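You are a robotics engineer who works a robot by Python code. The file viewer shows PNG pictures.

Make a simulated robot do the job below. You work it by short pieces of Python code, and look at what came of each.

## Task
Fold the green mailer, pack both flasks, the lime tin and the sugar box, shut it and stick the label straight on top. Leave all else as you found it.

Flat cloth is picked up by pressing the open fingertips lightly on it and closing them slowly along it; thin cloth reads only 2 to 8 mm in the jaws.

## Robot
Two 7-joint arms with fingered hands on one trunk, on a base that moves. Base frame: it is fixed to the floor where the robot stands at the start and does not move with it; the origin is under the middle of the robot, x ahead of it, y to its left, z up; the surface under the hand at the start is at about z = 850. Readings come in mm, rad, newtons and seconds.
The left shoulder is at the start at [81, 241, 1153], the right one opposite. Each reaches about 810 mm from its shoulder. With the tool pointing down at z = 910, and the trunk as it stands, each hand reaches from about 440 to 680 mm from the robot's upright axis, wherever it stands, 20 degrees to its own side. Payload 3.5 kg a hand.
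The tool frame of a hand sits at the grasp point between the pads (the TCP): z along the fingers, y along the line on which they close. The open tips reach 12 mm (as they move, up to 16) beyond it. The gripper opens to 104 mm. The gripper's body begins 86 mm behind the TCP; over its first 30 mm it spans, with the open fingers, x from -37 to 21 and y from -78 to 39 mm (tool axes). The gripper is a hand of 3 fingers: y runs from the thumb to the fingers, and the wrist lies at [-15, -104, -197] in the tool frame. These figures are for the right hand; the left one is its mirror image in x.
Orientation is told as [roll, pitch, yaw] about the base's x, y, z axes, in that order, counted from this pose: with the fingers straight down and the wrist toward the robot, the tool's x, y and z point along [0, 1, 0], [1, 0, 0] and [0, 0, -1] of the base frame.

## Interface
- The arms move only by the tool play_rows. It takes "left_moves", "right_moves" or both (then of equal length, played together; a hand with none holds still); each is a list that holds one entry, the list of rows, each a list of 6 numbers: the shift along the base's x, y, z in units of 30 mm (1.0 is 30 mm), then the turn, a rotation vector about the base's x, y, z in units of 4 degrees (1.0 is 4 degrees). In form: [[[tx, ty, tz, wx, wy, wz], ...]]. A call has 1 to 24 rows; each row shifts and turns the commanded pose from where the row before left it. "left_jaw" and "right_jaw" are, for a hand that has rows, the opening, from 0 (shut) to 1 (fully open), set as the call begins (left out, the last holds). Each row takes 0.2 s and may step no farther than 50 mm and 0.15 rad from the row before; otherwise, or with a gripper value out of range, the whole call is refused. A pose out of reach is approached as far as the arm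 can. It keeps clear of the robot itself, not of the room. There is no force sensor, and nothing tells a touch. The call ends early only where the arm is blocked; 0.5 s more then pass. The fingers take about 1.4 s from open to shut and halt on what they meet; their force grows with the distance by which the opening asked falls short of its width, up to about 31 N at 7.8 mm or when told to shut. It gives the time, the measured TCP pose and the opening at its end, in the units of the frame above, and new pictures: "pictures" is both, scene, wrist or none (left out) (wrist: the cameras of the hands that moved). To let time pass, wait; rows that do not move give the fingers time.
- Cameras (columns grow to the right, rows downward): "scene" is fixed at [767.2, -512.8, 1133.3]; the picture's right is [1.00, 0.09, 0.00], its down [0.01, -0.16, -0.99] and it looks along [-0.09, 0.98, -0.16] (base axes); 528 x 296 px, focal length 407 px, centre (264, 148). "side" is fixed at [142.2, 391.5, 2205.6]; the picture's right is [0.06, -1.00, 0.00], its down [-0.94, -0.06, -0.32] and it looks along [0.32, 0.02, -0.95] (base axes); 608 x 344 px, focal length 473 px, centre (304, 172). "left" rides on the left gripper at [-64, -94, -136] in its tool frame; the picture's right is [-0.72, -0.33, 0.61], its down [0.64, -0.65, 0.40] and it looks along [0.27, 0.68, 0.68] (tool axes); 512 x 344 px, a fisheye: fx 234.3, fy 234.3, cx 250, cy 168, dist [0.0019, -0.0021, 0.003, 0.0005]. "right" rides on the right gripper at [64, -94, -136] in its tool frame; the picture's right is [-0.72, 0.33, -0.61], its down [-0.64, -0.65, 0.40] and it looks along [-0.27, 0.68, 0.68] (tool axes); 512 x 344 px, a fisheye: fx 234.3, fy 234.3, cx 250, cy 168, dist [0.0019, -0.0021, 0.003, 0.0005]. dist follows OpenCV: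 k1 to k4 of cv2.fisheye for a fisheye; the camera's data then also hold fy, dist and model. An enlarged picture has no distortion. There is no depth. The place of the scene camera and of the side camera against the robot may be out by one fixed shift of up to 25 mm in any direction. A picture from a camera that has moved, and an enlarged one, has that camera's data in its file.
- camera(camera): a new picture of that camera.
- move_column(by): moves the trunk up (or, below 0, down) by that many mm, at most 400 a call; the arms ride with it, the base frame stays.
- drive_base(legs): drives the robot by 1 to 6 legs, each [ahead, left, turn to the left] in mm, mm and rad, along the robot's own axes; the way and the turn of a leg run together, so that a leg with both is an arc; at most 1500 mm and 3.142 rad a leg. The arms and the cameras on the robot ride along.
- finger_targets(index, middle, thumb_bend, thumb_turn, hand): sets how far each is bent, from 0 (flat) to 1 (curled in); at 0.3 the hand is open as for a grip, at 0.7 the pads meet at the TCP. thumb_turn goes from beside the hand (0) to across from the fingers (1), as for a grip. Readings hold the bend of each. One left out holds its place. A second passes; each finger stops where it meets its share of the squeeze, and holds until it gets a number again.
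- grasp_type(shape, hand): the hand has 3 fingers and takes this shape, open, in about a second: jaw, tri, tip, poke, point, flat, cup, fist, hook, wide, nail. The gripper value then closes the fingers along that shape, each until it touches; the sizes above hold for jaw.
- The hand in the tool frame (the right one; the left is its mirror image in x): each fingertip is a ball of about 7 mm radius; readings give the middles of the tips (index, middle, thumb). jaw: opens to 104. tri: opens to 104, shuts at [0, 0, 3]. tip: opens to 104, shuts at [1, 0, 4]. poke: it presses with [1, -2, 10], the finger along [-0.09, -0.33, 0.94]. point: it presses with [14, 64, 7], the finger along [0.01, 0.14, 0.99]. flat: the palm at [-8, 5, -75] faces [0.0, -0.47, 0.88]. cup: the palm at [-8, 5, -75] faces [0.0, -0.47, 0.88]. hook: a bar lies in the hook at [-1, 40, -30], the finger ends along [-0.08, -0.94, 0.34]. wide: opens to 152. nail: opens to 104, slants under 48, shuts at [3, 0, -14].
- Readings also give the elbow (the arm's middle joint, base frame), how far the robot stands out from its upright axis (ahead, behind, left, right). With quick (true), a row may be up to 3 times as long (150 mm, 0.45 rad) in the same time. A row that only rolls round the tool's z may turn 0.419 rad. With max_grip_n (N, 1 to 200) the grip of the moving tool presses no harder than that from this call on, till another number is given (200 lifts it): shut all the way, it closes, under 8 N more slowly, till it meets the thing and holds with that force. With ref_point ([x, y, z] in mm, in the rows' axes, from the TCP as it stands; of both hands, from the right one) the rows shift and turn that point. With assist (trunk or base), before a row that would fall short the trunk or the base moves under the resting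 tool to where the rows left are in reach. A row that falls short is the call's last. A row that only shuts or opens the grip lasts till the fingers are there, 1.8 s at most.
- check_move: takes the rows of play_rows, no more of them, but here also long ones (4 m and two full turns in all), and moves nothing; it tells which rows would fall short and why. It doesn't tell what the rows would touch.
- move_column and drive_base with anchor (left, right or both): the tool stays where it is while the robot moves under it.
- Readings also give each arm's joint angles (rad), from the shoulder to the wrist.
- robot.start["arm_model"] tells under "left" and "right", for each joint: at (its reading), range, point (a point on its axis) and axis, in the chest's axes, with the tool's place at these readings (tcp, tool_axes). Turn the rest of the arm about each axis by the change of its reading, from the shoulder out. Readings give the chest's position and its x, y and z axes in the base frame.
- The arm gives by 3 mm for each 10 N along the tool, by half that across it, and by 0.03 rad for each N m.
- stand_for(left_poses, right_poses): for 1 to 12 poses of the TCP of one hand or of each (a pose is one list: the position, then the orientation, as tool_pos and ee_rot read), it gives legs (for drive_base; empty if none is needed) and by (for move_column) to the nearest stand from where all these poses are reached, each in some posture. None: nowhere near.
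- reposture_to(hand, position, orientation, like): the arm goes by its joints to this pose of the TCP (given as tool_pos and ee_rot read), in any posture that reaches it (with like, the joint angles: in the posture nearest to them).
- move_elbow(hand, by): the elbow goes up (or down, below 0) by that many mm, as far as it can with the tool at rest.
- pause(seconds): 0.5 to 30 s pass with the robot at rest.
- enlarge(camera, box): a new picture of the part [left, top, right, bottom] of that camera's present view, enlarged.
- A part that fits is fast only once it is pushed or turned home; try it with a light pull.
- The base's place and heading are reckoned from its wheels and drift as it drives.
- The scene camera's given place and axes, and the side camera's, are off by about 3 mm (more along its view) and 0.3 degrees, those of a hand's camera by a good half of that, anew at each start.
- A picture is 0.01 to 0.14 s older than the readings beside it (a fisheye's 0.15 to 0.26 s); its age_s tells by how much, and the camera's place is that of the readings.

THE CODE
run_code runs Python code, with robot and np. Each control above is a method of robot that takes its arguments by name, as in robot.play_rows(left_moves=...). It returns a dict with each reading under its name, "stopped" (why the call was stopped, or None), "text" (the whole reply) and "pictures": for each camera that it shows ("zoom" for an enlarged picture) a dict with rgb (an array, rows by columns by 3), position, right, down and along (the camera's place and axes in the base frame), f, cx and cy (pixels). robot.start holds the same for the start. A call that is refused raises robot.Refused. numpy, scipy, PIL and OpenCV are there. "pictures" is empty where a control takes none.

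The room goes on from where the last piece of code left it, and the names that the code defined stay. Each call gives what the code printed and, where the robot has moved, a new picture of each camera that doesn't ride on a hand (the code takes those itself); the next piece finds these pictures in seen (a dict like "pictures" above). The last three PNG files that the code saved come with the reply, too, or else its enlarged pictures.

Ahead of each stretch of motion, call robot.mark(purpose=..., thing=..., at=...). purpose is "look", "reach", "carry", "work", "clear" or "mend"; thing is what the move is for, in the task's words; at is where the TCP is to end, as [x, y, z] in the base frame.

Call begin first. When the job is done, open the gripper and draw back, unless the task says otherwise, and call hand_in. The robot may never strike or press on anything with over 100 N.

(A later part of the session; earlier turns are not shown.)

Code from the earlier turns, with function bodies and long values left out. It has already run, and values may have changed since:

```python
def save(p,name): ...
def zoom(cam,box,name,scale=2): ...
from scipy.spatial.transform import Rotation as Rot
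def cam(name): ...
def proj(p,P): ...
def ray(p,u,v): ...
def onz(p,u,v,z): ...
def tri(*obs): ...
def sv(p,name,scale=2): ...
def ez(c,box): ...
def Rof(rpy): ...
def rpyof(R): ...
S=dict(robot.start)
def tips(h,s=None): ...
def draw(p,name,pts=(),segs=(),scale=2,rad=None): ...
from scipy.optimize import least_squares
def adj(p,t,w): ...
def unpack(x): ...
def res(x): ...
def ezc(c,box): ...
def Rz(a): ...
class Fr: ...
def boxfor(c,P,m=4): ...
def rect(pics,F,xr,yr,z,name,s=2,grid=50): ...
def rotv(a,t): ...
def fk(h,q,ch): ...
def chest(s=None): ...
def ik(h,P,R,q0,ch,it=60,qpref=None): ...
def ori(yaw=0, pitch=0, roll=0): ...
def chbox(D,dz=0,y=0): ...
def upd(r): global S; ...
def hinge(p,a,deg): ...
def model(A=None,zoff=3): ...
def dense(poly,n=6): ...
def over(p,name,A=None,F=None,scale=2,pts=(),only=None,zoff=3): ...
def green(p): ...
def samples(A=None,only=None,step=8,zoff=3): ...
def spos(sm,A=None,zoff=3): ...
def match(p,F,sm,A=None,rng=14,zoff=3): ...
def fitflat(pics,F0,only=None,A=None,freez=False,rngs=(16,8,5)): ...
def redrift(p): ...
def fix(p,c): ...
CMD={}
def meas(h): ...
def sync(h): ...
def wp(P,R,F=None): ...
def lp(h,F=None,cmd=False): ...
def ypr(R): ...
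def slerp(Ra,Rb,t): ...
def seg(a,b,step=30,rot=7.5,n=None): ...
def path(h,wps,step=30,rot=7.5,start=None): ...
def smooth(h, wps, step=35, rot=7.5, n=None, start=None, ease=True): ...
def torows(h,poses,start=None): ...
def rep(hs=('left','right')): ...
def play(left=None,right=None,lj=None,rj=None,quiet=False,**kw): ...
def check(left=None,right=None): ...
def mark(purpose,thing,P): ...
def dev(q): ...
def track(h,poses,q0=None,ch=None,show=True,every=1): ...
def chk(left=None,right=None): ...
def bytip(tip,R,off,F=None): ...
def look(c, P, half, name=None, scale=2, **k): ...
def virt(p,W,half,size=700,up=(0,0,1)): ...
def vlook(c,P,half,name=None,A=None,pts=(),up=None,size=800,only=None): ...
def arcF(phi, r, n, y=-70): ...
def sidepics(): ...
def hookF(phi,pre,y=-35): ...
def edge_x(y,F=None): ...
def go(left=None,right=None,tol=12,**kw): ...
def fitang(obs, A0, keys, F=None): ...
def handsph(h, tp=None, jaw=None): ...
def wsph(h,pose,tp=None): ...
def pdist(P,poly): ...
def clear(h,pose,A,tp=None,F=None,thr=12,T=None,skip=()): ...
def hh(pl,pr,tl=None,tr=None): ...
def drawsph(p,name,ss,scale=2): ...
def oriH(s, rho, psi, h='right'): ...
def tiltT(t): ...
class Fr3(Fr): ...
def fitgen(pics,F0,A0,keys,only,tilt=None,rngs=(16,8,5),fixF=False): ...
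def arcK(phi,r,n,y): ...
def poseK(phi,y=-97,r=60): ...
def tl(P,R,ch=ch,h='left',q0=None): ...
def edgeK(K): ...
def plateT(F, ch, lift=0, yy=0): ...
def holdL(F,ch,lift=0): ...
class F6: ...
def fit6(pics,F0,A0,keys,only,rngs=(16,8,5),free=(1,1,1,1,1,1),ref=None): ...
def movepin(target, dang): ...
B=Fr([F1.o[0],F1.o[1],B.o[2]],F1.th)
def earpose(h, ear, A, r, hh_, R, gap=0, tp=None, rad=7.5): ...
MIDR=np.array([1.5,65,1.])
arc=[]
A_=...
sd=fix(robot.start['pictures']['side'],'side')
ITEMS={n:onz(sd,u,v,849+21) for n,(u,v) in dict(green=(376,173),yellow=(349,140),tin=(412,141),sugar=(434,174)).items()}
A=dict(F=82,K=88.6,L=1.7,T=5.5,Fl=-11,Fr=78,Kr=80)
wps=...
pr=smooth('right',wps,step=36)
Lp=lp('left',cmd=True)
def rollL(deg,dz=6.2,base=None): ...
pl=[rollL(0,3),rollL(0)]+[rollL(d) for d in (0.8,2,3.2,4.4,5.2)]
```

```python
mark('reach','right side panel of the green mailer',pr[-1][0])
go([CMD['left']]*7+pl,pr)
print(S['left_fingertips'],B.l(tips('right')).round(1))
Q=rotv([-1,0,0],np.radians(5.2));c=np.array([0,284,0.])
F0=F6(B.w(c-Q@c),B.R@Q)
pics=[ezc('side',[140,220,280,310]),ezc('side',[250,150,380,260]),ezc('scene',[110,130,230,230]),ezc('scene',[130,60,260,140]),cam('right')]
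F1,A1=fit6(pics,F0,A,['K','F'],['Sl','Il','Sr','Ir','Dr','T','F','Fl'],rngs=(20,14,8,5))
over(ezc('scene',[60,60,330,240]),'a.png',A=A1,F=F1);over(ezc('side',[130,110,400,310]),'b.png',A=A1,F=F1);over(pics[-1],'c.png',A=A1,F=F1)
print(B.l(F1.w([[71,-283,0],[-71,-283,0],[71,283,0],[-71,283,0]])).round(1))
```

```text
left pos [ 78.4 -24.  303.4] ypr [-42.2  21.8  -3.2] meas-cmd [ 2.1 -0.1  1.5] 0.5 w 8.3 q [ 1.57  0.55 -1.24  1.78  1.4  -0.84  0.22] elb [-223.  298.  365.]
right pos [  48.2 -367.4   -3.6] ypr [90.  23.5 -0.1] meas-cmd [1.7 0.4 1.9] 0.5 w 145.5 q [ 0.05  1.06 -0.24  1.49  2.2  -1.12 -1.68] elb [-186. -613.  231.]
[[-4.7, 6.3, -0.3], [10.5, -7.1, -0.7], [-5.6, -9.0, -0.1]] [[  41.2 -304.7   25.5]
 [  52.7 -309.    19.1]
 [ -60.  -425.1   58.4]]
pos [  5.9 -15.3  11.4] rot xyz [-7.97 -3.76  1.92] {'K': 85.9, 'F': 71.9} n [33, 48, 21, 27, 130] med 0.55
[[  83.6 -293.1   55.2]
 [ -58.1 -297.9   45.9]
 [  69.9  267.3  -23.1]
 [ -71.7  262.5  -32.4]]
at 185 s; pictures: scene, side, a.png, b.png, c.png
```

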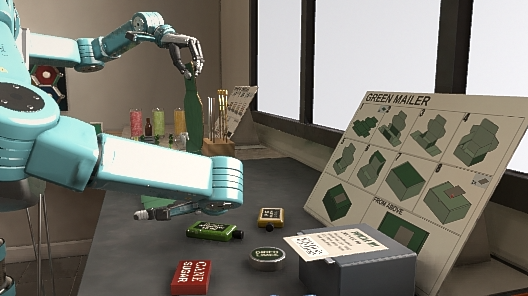

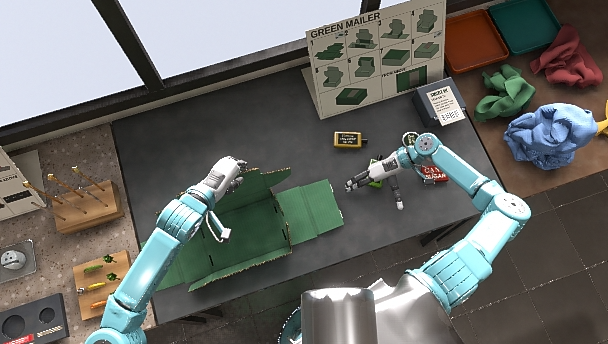

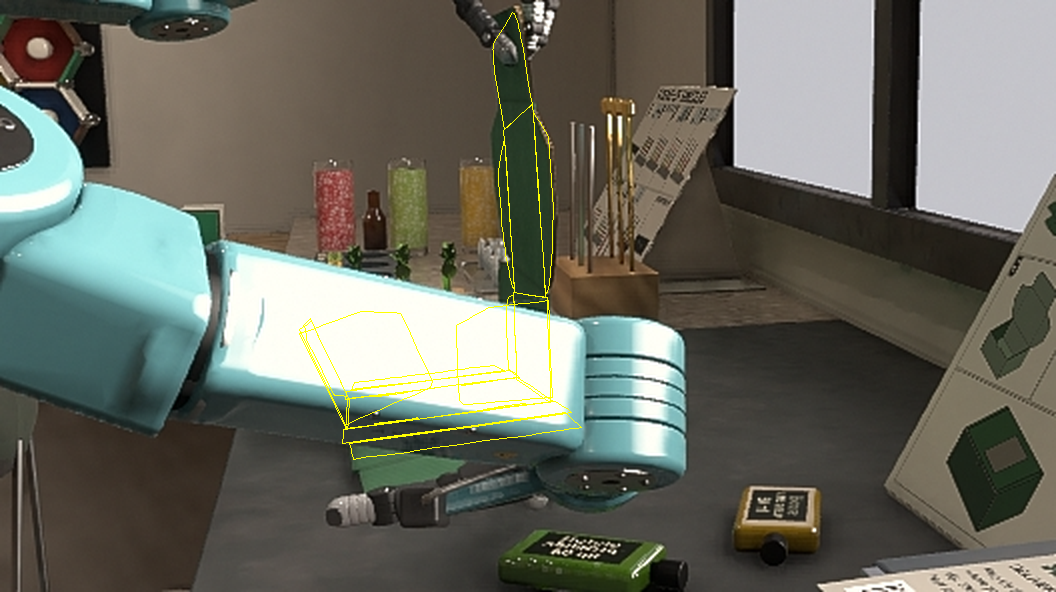

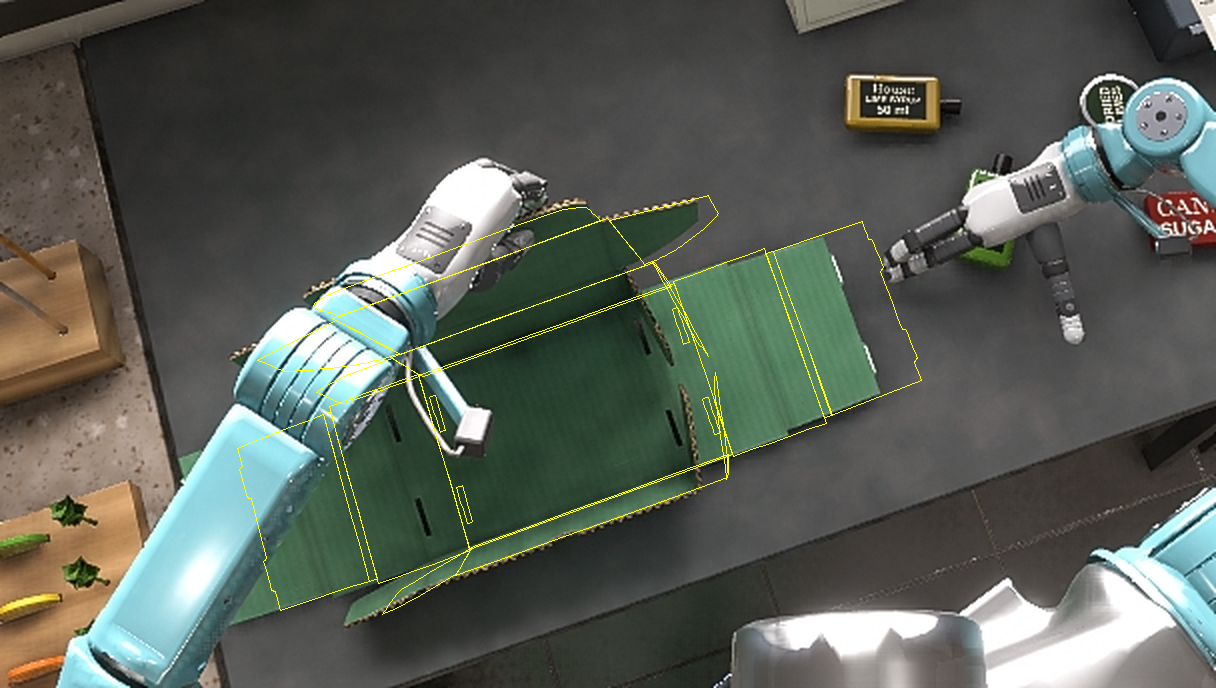

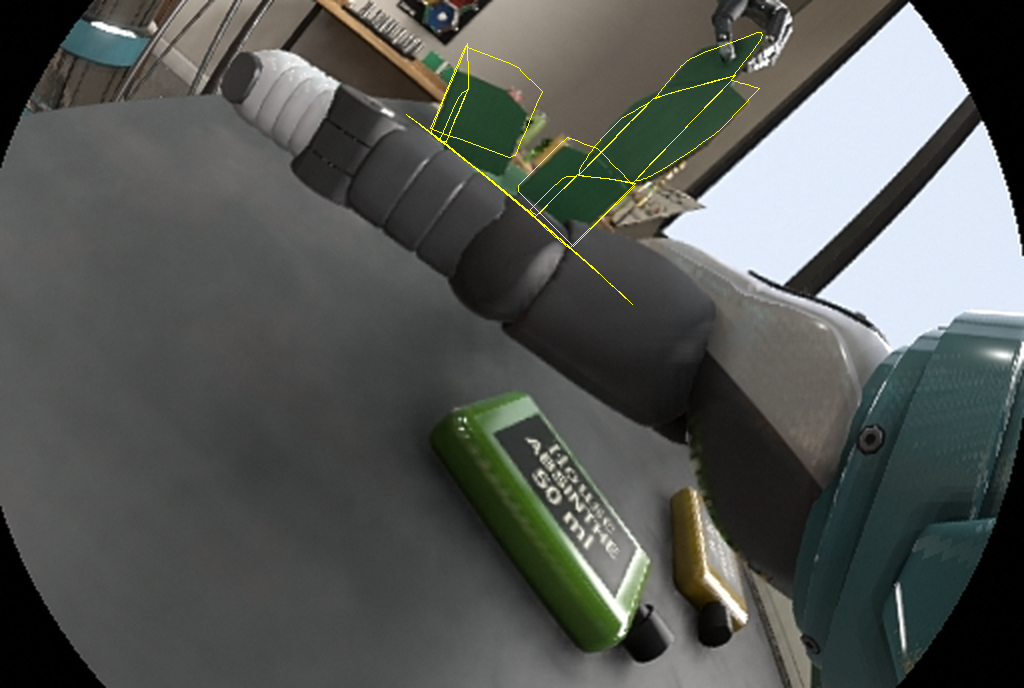

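```python
Q=Rz(np.radians(2))@rotv([-1,0,0],np.radians(1.5))@rotv([0,-1,0],np.radians(9))
F0=F6(B.w([2,22,15]),B.R@Q)
A_=dict(A,K=80,F=82)
F1,A1=fit6(pics[:4],F0,A_,[],['Sl','Il','Sr','Ir'],rngs=(24,14,8,5))
F1,A1=fit6(pics,F1,A1,['K','F','Fr','Kr'],['Sl','Il','Sr','Ir','Dr','T','F','Fl','Fr','Kr'],rngs=(14,8,5))
over(ezc('scene',[60,60,330,240]),'a.png',A=A1,F=F1);over(ezc('side',[130,110,400,310]),'b.png',A=A1,F=F1);over(pics[-1],'c.png',A=A1,F=F1)
print(B.l(F1.w([[71,-283,0],[-71,-283,0],[71,283,0],[-71,283,0]])).round(1)); print(F1.l(tips('left')).round(1))
```

```text
pos [ 4.6 19.6 17.1] rot xyz [ -2.79 -16.17   2.98] {} n [17, 50, 22, 0] med 0.32
pos [ 6.3 19.3  7.4] rot xyz [ -5.94 -13.27   3.03] {'K': 83.4, 'F': 80.8, 'Fr': 71.0, 'Kr': 39.7} n [50, 63, 22, 1, 86] med 0.48
[[  83.5 -258.5   52.2]
 [ -54.5 -265.8   19.6]
 [  67.1  304.4   -4.8]
 [ -70.9  297.   -37.4]]
[[137.3 -82.4 267.6]
 [137.7 -62.5 264. ]
 [125.4 -73.  265.4]]
at 185 s; pictures: a.png, b.png, c.png
```

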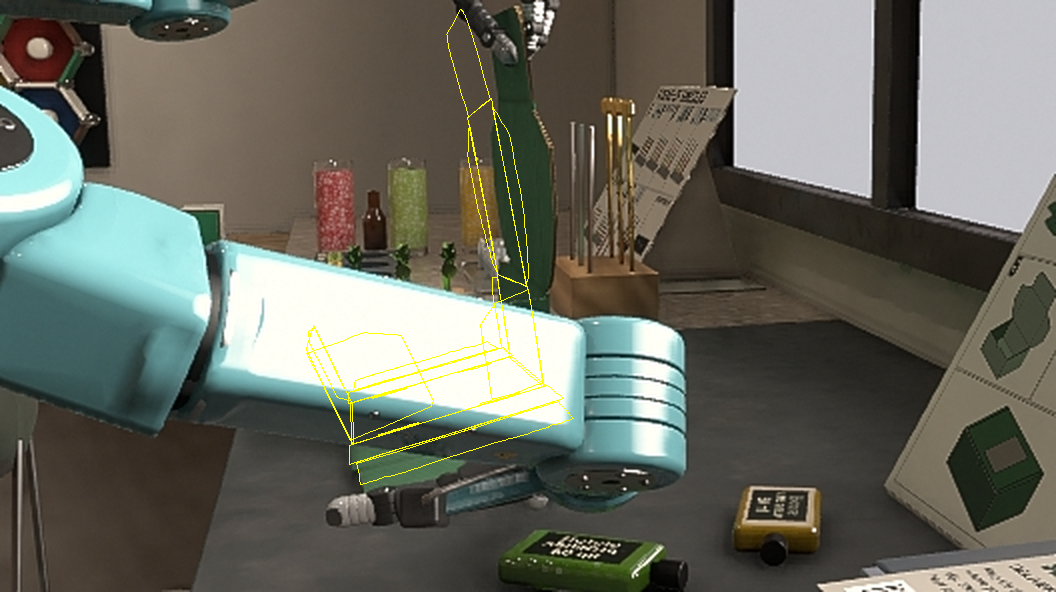

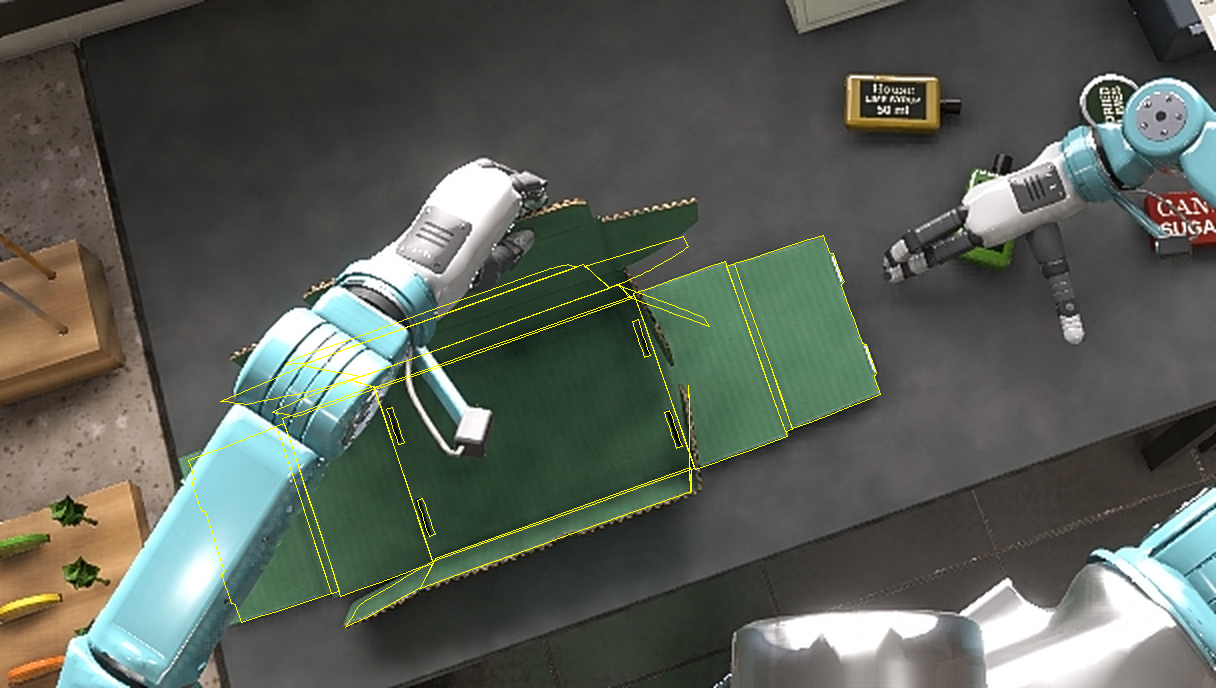

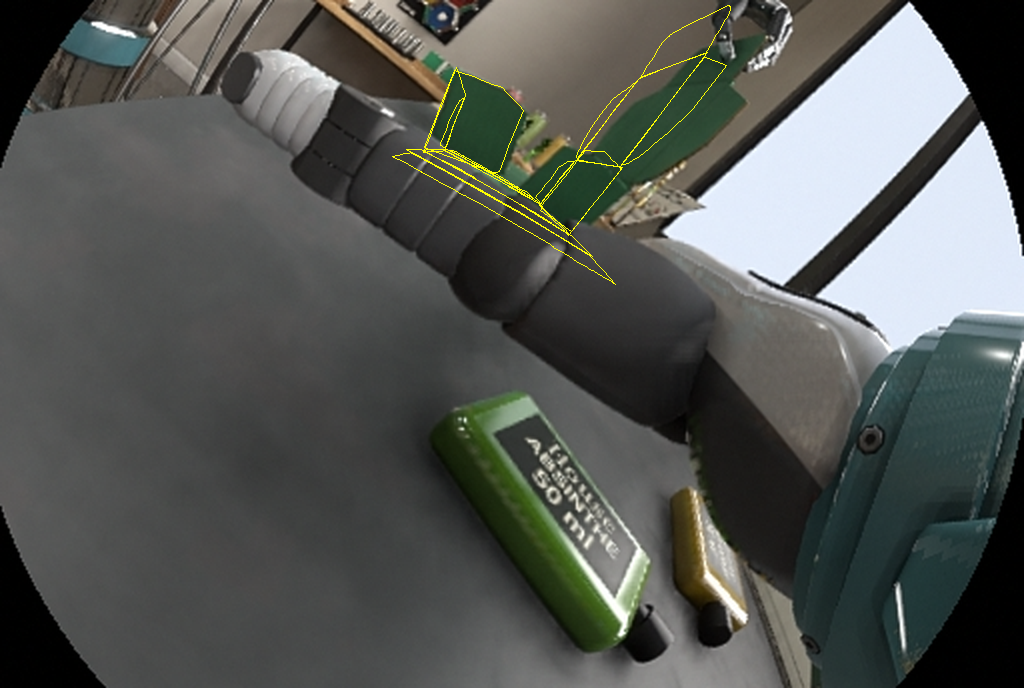

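```python
def fit6(pics,F0,A0,keys,only,rngs=(16,8,5),free=(1,1,1,1,1,1),ref=None,extra=None):
    sm=samples(A0,only);x=np.r_[np.zeros(6),[A0.get(k,0) for k in keys]];fr=np.array(free,float)
    def mk(x):
        y=x[:6]*fr;F=F6(F0.o+F0.R@y[:3],F0.R@Rot.from_rotvec(y[3:]/200).as_matrix());A=dict(A0);A.update(zip(keys,x[6:]));return F,A
    x0=x.copy()
    for rg in rngs:
        F,A_=mk(x);ms=[match(p,F,sm,A_,rg) for p in pics]
        def f(x):
            F,A_=mk(x);P,_=spos(sm,A_);r=[]
            for p,m in zip(pics,ms):
                if m: r+=list(((proj(p,F.w(P[[k for k,_,_ in m]]))-np.array([u for _,u,_ in m]))*np.array([n for _,_,n in m])).sum(1))
            r=np.array(r);r=np.sign(r)*np.sqrt(np.log1p(r*r))
            return np.r_[r,(x-x0)*0.05,extra(F,A_) if extra else []]
        x=least_squares(f,x,max_nfev=20).x
    F,A_=mk(x);ref=ref or B
    print('pos',ref.l(F.o).round(1),'rot xyz',Rot.from_matrix(ref.R.T@F.R).as_euler('xyz',degrees=True).round(2),{k:round(float(A_[k]),1) for k in keys},'n',[len(m) for m in ms],'med',np.median(abs(f(x))).round(2),np.round(extra(F,A_),1) if extra else '')
    return F,A_
def pinL():
    t=tips('left');return (t[2]+(t[0]+t[1])/2)/2
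def ex(F,A_):
    model(A_);q=(model.Ts['T']@np.array([76.5+271,-48,1.5,1]))[:3]
    z=F.w([[-71,283,0],[-71,-283,0],[71,283,0]])[:,2].min()-849
    return np.r_[(F.w(q)-pinL())*0.7,z*2]
Q=Rz(np.radians(3))@rotv([-1,0,0],np.radians(0.5))@rotv([0,-1,0],np.radians(11))
F0=F6(B.w([2,22,15]),B.R@Q)
A_=dict(A,K=78,F=82)
F1,A1=fit6(pics[:4],F0,A_,['K'],['Sl','Il','Sr','Ir','T','Dr'],rngs=(24,14,8,5),extra=ex)
F1,A1=fit6(pics,F1,A1,['K','F','Fr','Kr'],['Sl','Il','Sr','Ir','Dr','T','F','Fl','Fr','Kr'],rngs=(10,8,5),extra=ex)
over(ezc('scene',[60,60,330,240]),'a.png',A=A1,F=F1);over(ezc('side',[130,110,400,310]),'b.png',A=A1,F=F1);over(pics[-1],'c.png',A=A1,F=F1)
print(B.l(F1.w([[71,-283,0],[-71,-283,0],[71,283,0],[-71,283,0]])).round(1)); print(F1.l(tips('left')).round(1))
```

```text
pos [ 5.2 18.6 15.4] rot xyz [-0.85 -9.19  2.71] {'K': 80.7} n [18, 79, 22, 45] med 0.52 [-0.4 -0.2 -1.1 -0.2]
pos [ 5.4 20.1 14.5] rot xyz [-0.45 -9.92  2.69] {'K': 79.9, 'F': 77.3, 'Fr': 76.5, 'Kr': 78.1} n [60, 96, 26, 45, 129] med 0.72 [-0.  -0.5 -1.3  0.1]
[[  88.2 -259.4   28.9]
 [ -51.5 -265.9    4.4]
 [  62.4  306.    24.5]
 [ -77.3  299.5    0. ]]
[[120.9 -56.8 274.7]
 [121.6 -37.3 269.2]
 [109.2 -47.7 270.9]]
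at 185 s; pictures: a.png, b.png, c.png
```

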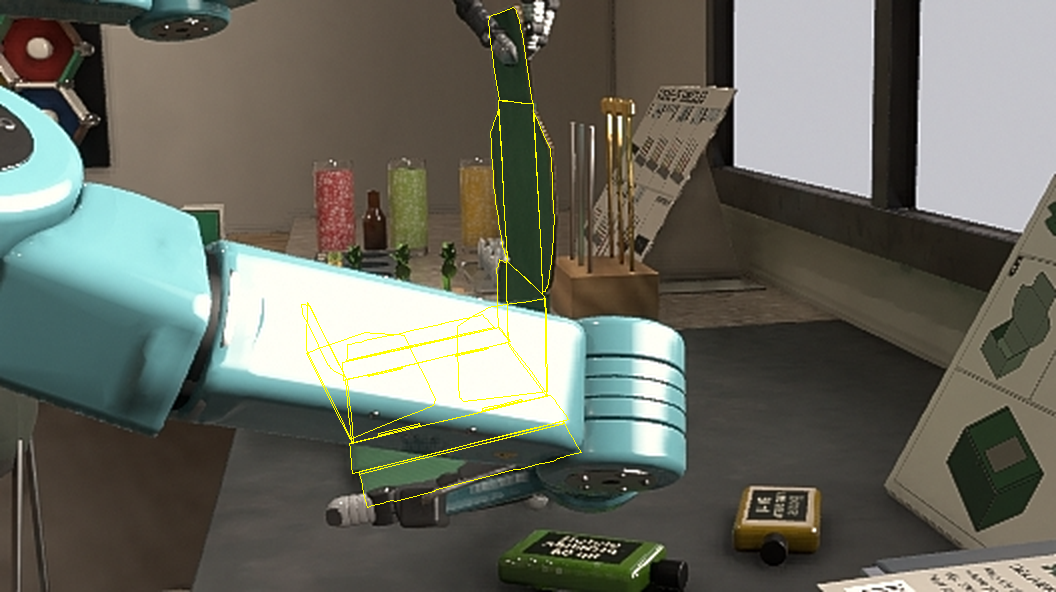

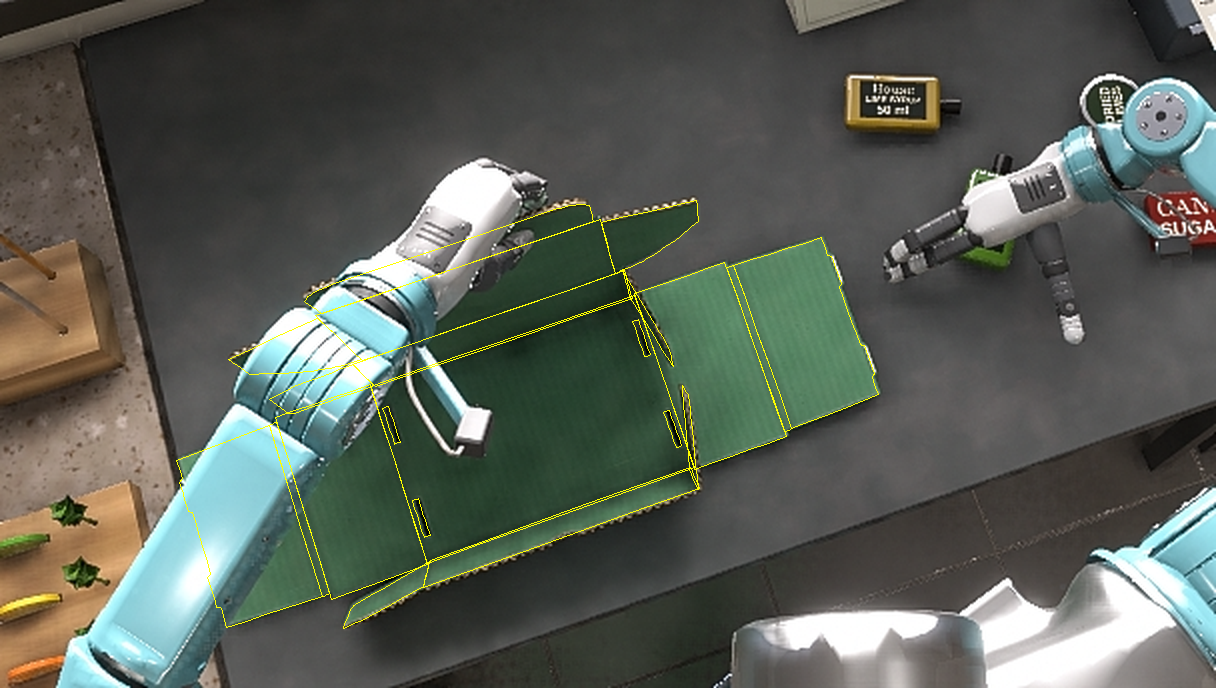

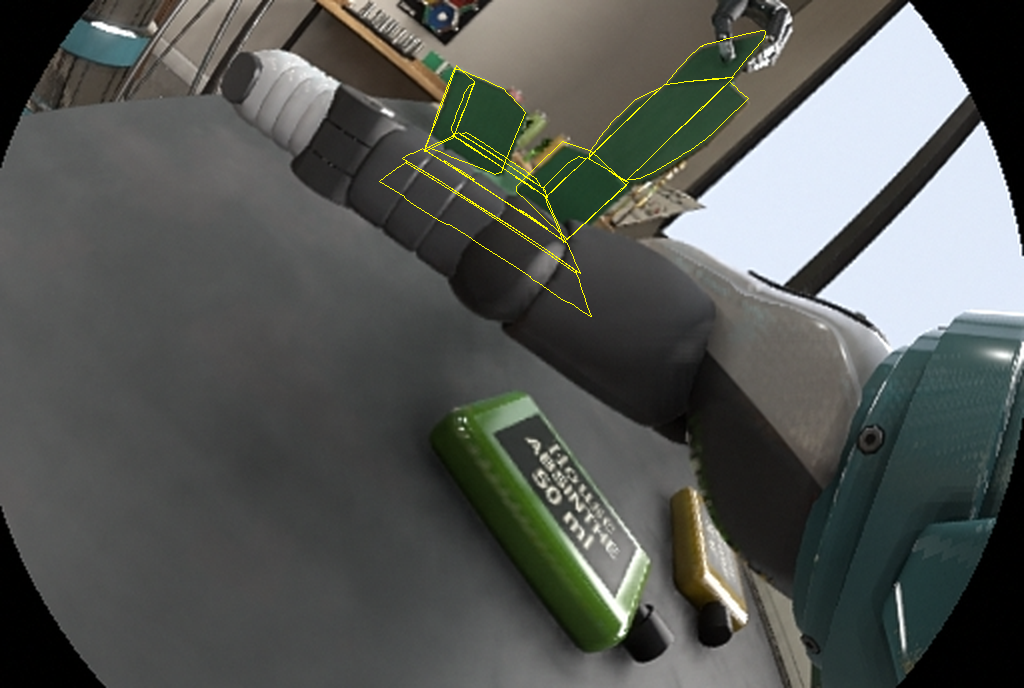

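```python
r=upd(robot.finger_targets(index=0.08,middle=0.08,hand='right'))
print(S['right_fingertips'],S['right_bend'],B.l(tips('right')).round(1)); rep(['right'])
look('scene',[40,-300,40],140,'a.png')
```

```text
[[10.5, 85.4, -11.7], [-10.9, 96.3, -9.3], [108.2, -28.1, -80.0]] [0.09, 0.08, 0.34, 0.02] [[  37.7 -293.6   41.2]
 [  59.1 -282.7   43.4]
 [ -60.1 -424.9   58.4]]
right pos [  48.2 -367.2   -3.6] ypr [90.  23.5 -0.1] meas-cmd [1.7 0.5 1.9] 0.5 w 149.8 q [ 0.05  1.06 -0.24  1.49  2.2  -1.12 -1.68] elb [-186. -613.  231.]
at 186 s; pictures: scene, side, a.png
```

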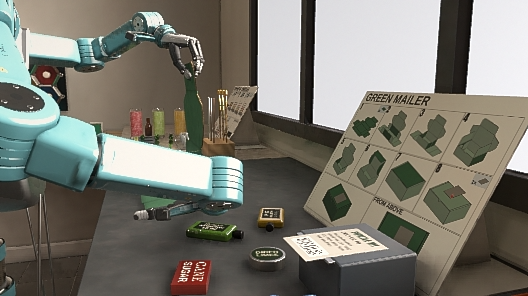

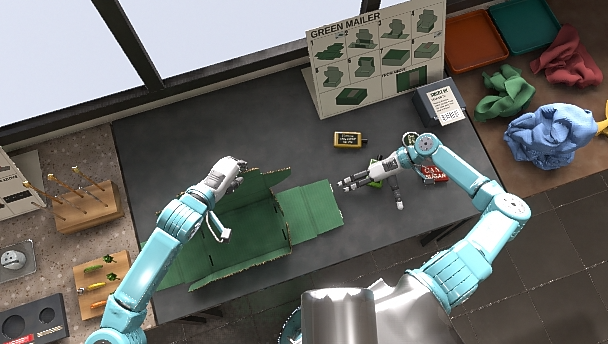

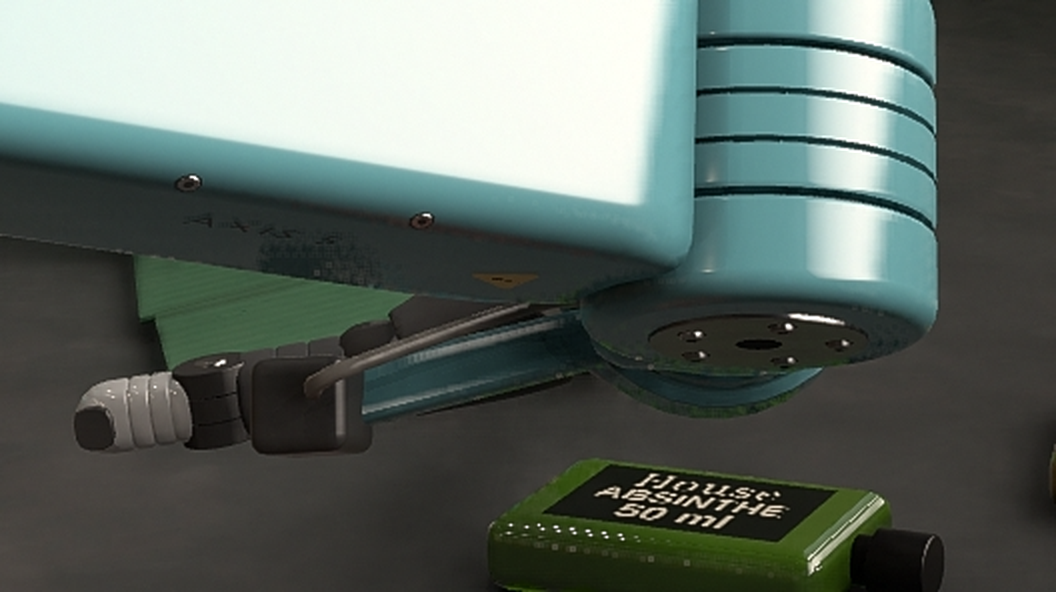

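```python
MT=np.array([-10.9,96.3,-9.3])
Lup=wp(Lp[0]+[0,12,50],Lp[1])
pl=seg(CMD['left'],Lup,n=4)
pr=smooth('right',[bytip([68,-292,26],ori(92,19,0),MT),bytip([74,-294,13],ori(93,16,0),MT)],step=10,n=4)
def objclear(h,pose,tp=None):
    s=wsph(h,pose,tp);o={}
    for n,P in ITEMS.items():
        d=np.maximum(np.linalg.norm(s[:,:2]-P[:2],axis=1)-55,0);dz=np.maximum(s[:,2]-872,0);o[n]=round(float((np.hypot(d,dz)-s[:,3]).min()))
    return o
print(objclear('right',pr[-1]),clear('right',pr[-1],A))
go(pl,pr)
print(S['right_fingertips'],B.l(tips('right')).round(1))
pics=[ezc('side',[140,220,280,310]),ezc('side',[250,150,380,260]),ezc('scene',[110,130,230,230]),ezc('scene',[130,60,260,140]),cam('right')]
F0=F6(F1.o+B.R@[0,-12,8],F1.R@rotv([0,-1,0],np.radians(6)))
F2,A2=fit6(pics[:4],F0,dict(A1,K=74),['K'],['Sl','Il','Sr','Ir','T','Dr'],rngs=(24,14,8,5),extra=ex)
F2,A2=fit6(pics,F2,A2,['K','F'],['Sl','Il','Sr','Ir','Dr','T','F','Fl','Fr','Kr'],rngs=(10,8,5),extra=ex)
over(ezc('scene',[100,120,260,240]),'a.png',A=A2,F=F2);over(ezc('side',[130,110,400,310]),'b.png',A=A2,F=F2);over(pics[-1],'c.png',A=A2,F=F2)
print(B.l(F2.w([[71,-283,0],[-71,-283,0],[71,283,0],[-71,283,0]])).round(1)); print(F2.l(tips('right')).round(1))
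```

```text
{'green': 10, 'yellow': 55, 'tin': 41, 'sugar': 38} {'Ir': (6, (-10, 96, -9)), 'table': (4, (10, 85, -11))}
left pos [ 77.1 -37.5 315.6] ypr [-42.1  18.7   0.3] meas-cmd [ 0.8  0.5 -0.9] 0.5 w 8.3 q [ 1.66  0.49 -1.28  1.76  1.37 -0.91  0.28] elb [-210.  284.  391.]
right pos [  68.3 -384.6  -23.5] ypr [92.8 15.7  0.2] meas-cmd [ 0.5 -0.1 -1. ] 0.4 w 149.8 q [ 0.22  1.04 -0.35  1.39  2.04 -1.18 -1.62] elb [-167. -601.  231.]
[[10.4, 88.2, -15.5], [-11.1, 95.2, -9.7], [108.2, -28.1, -80.0]] [[  54.1 -304.4   15.3]
 [  75.2 -295.1   11.6]
 [ -37.2 -438.4   46.2]]
pos [11.4 13.2 20.8] rot xyz [ -0.17 -15.85   1.07] {'K': 74.9} n [21, 77, 38, 31] med 0.56 [-0.8  1.6 -0.4  1.3]
pos [12.  13.5 20.7] rot xyz [ -0.1  -15.43   0.96] {'K': 75.4, 'F': 76.0} n [63, 92, 41, 30, 148] med 0.76 [-0.7  1.6 -0.9  2.7]
[[  85.1 -268.3   40.1]
 [ -51.8 -270.6    2.3]
 [  75.8  297.6   39.1]
 [ -61.   295.4    1.3]]
[[  34.  -318.6  -15.5]
 [  53.5 -309.6  -24.8]
 [ -48.  -451.1   38.9]]
at 188 s; pictures: scene, side, a.png, b.png, c.png
```

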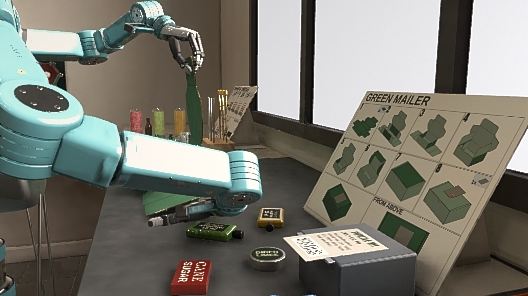

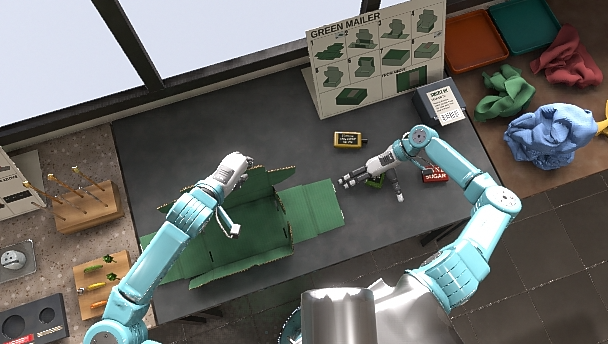

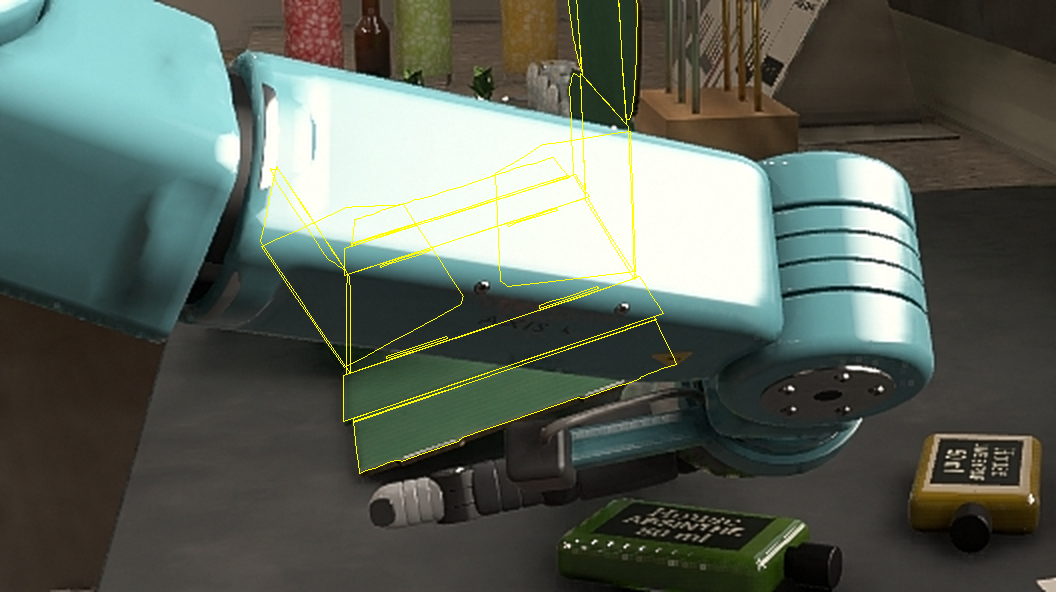

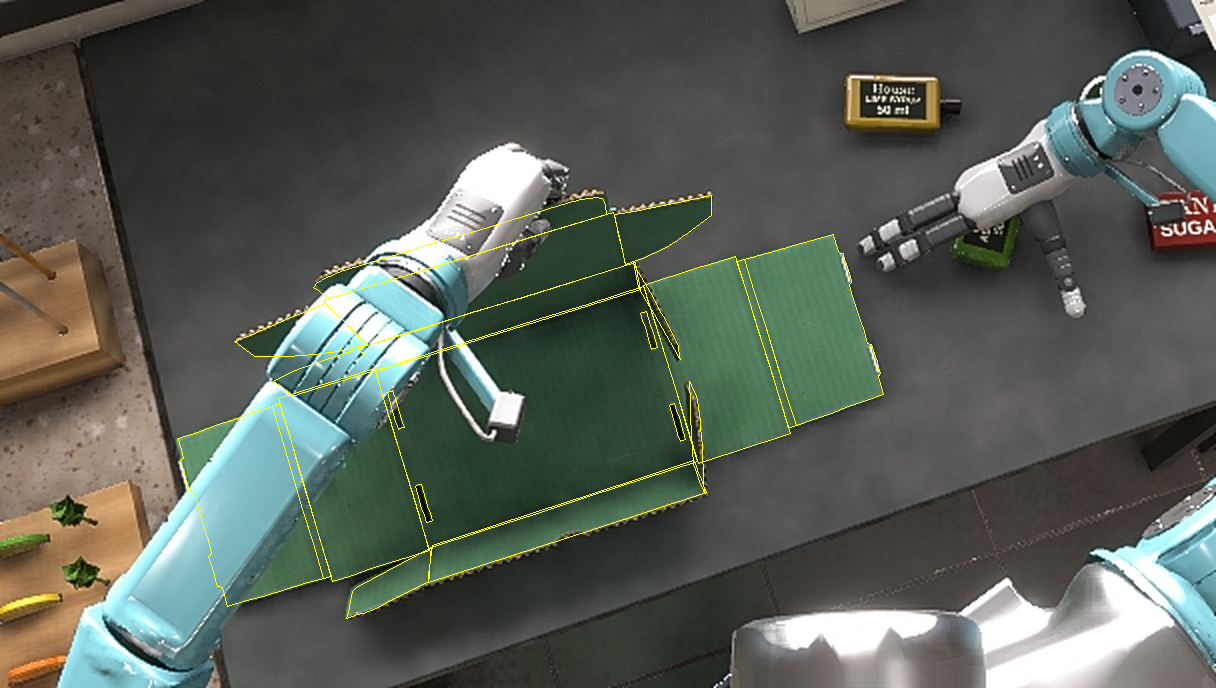

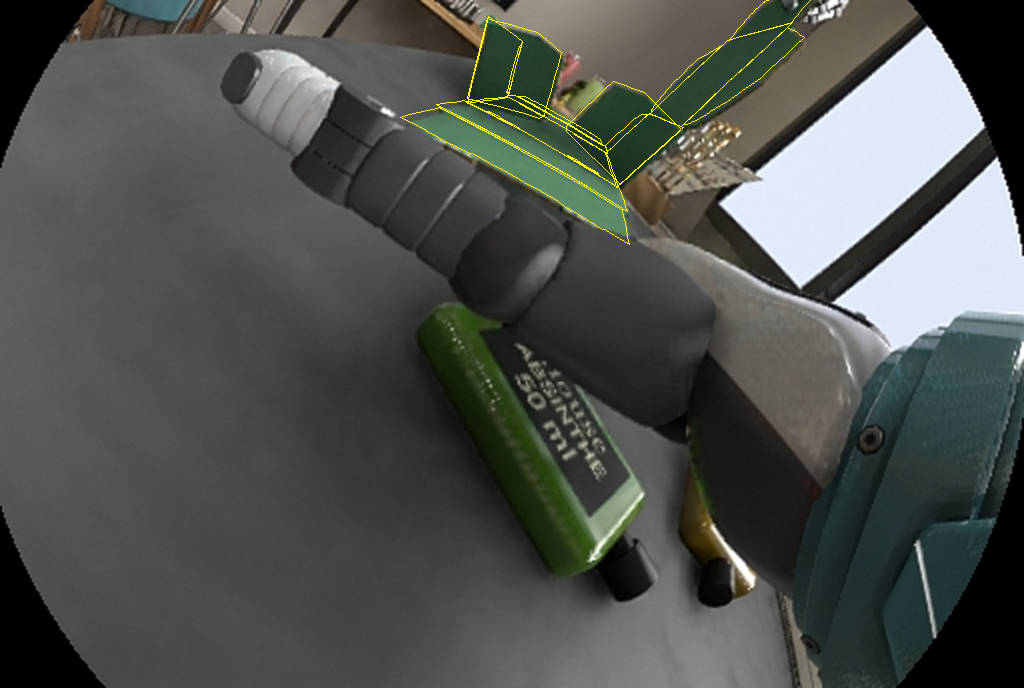

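```python
pr=seg(CMD['right'],bytip([72,-248,12.5],ori(92,16,0),MT),n=3)
mark('work','right side panel of the green mailer',pr[-1][0])
go(None,pr)
Pc,Rc=lp('left',cmd=True);pin=B.l(pinL());print(pin)
w=[movepin([88,pin[1],296],-3),movepin([100,pin[1],276],-6),movepin([104,pin[1],268],-6.5)]
pl=seg(CMD['left'],w[0],n=2)+seg(w[0],w[1],n=3)+seg(w[1],w[2],n=2)
pr=seg(CMD['right'],bytip([68,-245,22],ori(92,16,0),MT),n=7)
go(pl,pr)
print(S['right_fingertips'],B.l(tips('right')).round(1),B.l(pinL()).round(1))
pics=[ezc('side',[140,220,280,310]),ezc('side',[250,150,380,260]),ezc('scene',[110,130,230,230]),ezc('scene',[130,60,260,140]),cam('right')]
F0=F6(B.w([12,13,0]),B.R@Rz(np.radians(1)))
F2,A2=fit6(pics[:4],F0,dict(A2,K=84,Sr=14),['K','Sr'],['Sl','Il','Sr','Ir','T','Dr'],rngs=(24,14,8,5),extra=ex)
F2,A2=fit6(pics,F2,A2,['K','F','Sr'],['Sl','Il','Sr','Ir','Dr','T','F','Fl','Fr','Kr'],rngs=(10,8,5),extra=ex)
over(ezc('scene',[100,120,260,240]),'a.png',A=A2,F=F2);over(ezc('side',[130,110,400,310]),'b.png',A=A2,F=F2);over(cam('left'),'c.png',A=A2,F=F2)
```

```text
right pos [  66.2 -339.   -23.5] ypr [92.  15.8 -0.2] meas-cmd [ 2.  -0.6 -0.5] 0.3 w 149.8 q [ 0.26  1.01 -0.42  1.5   1.98 -1.07 -1.51] elb [-160. -594.  221.]
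[ 73.03  -35.269 314.273]
left pos [107.5 -37.6 273.6] ypr [-42.3  14.1  -3.8] meas-cmd [-0.1  0.4  3.8] 0.7 w 8.4 q [ 1.6   0.39 -1.3   1.53  1.47 -0.92  0.11] elb [-192.  257.  372.]
right pos [  60.8 -336.8  -13. ] ypr [91.9 15.8 -0.3] meas-cmd [ 0.6 -1.5  0.5] 0.3 w 149.8 q [ 0.24  1.04 -0.41  1.55  1.99 -1.06 -1.48] elb [-166. -599.  227.]
[[9.7, 87.2, -15.6], [-11.1, 95.2, -9.7], [108.2, -28.1, -80.0]] [[  48.2 -257.6   25.7]
 [  68.7 -247.6   22.3]
 [ -46.  -389.3   55.8]] [103.1 -35.5 272.8]
pos [ 5.9 12.6  3.8] rot xyz [-0.1   2.39 -0.  ] {'K': 85.8, 'Sr': 17.4} n [13, 80, 27, 43] med 0.44 [ 0.5  0.6 -0.5  0.6]
pos [ 7.3 12.5 -0.1] rot xyz [-0.   -0.4   0.01] {'K': 83.3, 'F': 77.6, 'Sr': 18.4} n [49, 100, 41, 44, 120] med 0.68 [ 0.6  0.3 -0.6 -1.2]
at 191 s; pictures: scene, side, a.png, b.png, c.png
```

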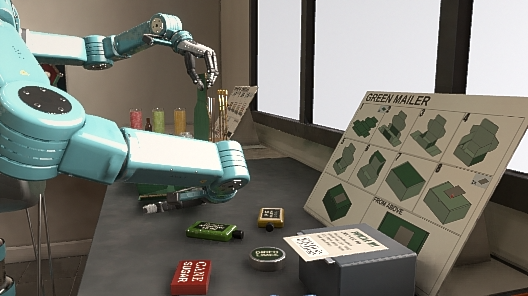

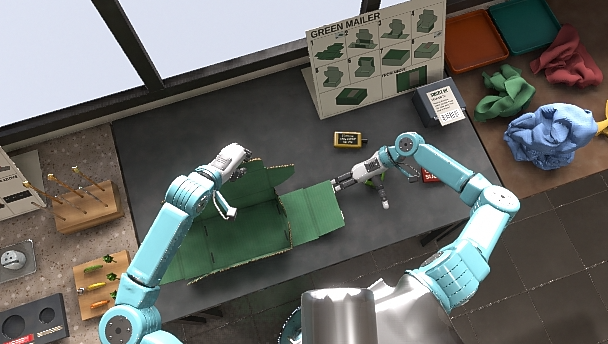

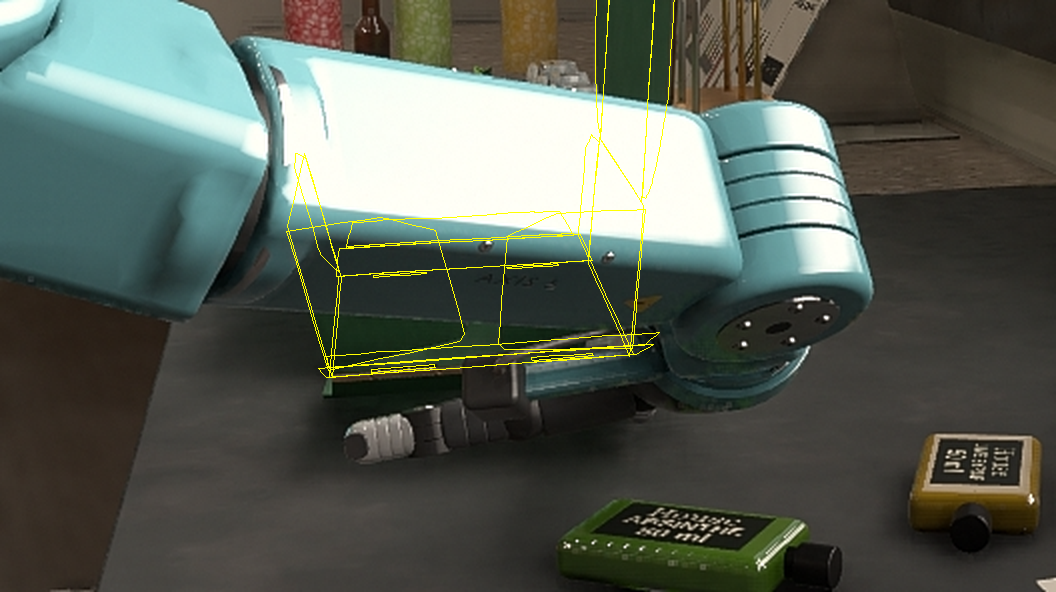

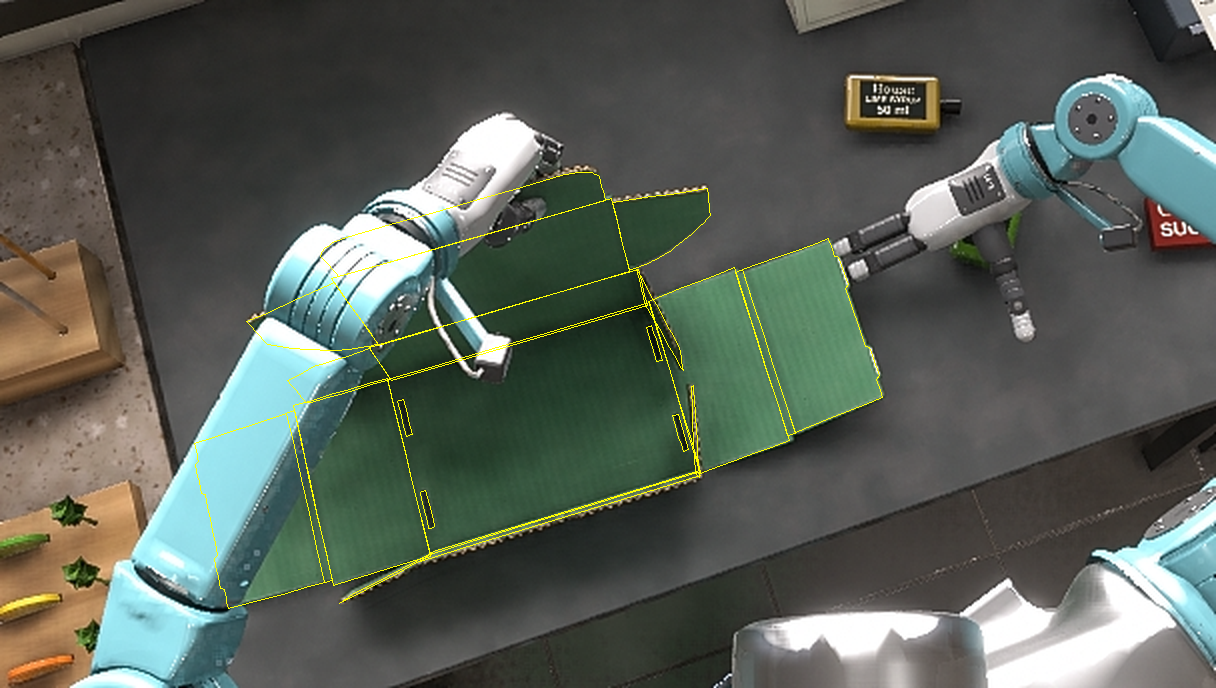

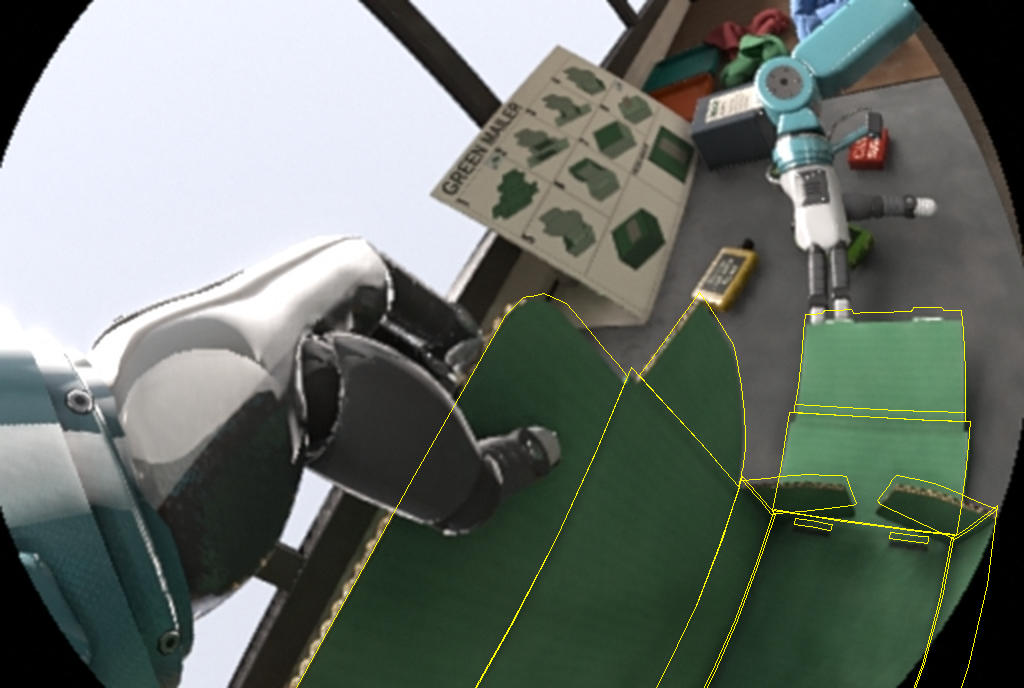

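```python
B=Fr([F2.o[0],F2.o[1],B.o[2]],F2.th)
for n,P in ITEMS.items(): print(n,B.l(P).round(0))
A=dict(F=77.6,K=83.3,L=1.7,T=5.5,Fl=-11,Fr=76.5,Kr=78,Sr=9,Pr=6,Ir=6)
look('scene',[-50,-220,20],70,'a.png',A=A)
look('right',[-50,-220,20],110,'b.png',A=A)
print(B.l(tips('right')).round(1))
```

```text
green [  59. -419.   21.]
yellow [ 184. -377.   21.]
tin [ 124. -560.   21.]
sugar [   5. -584.   21.]
[[  40.9 -270.1   25.7]
 [  61.4 -260.1   22.3]
 [ -53.4 -401.8   55.8]]
at 191 s; pictures: a.png, b.png
```

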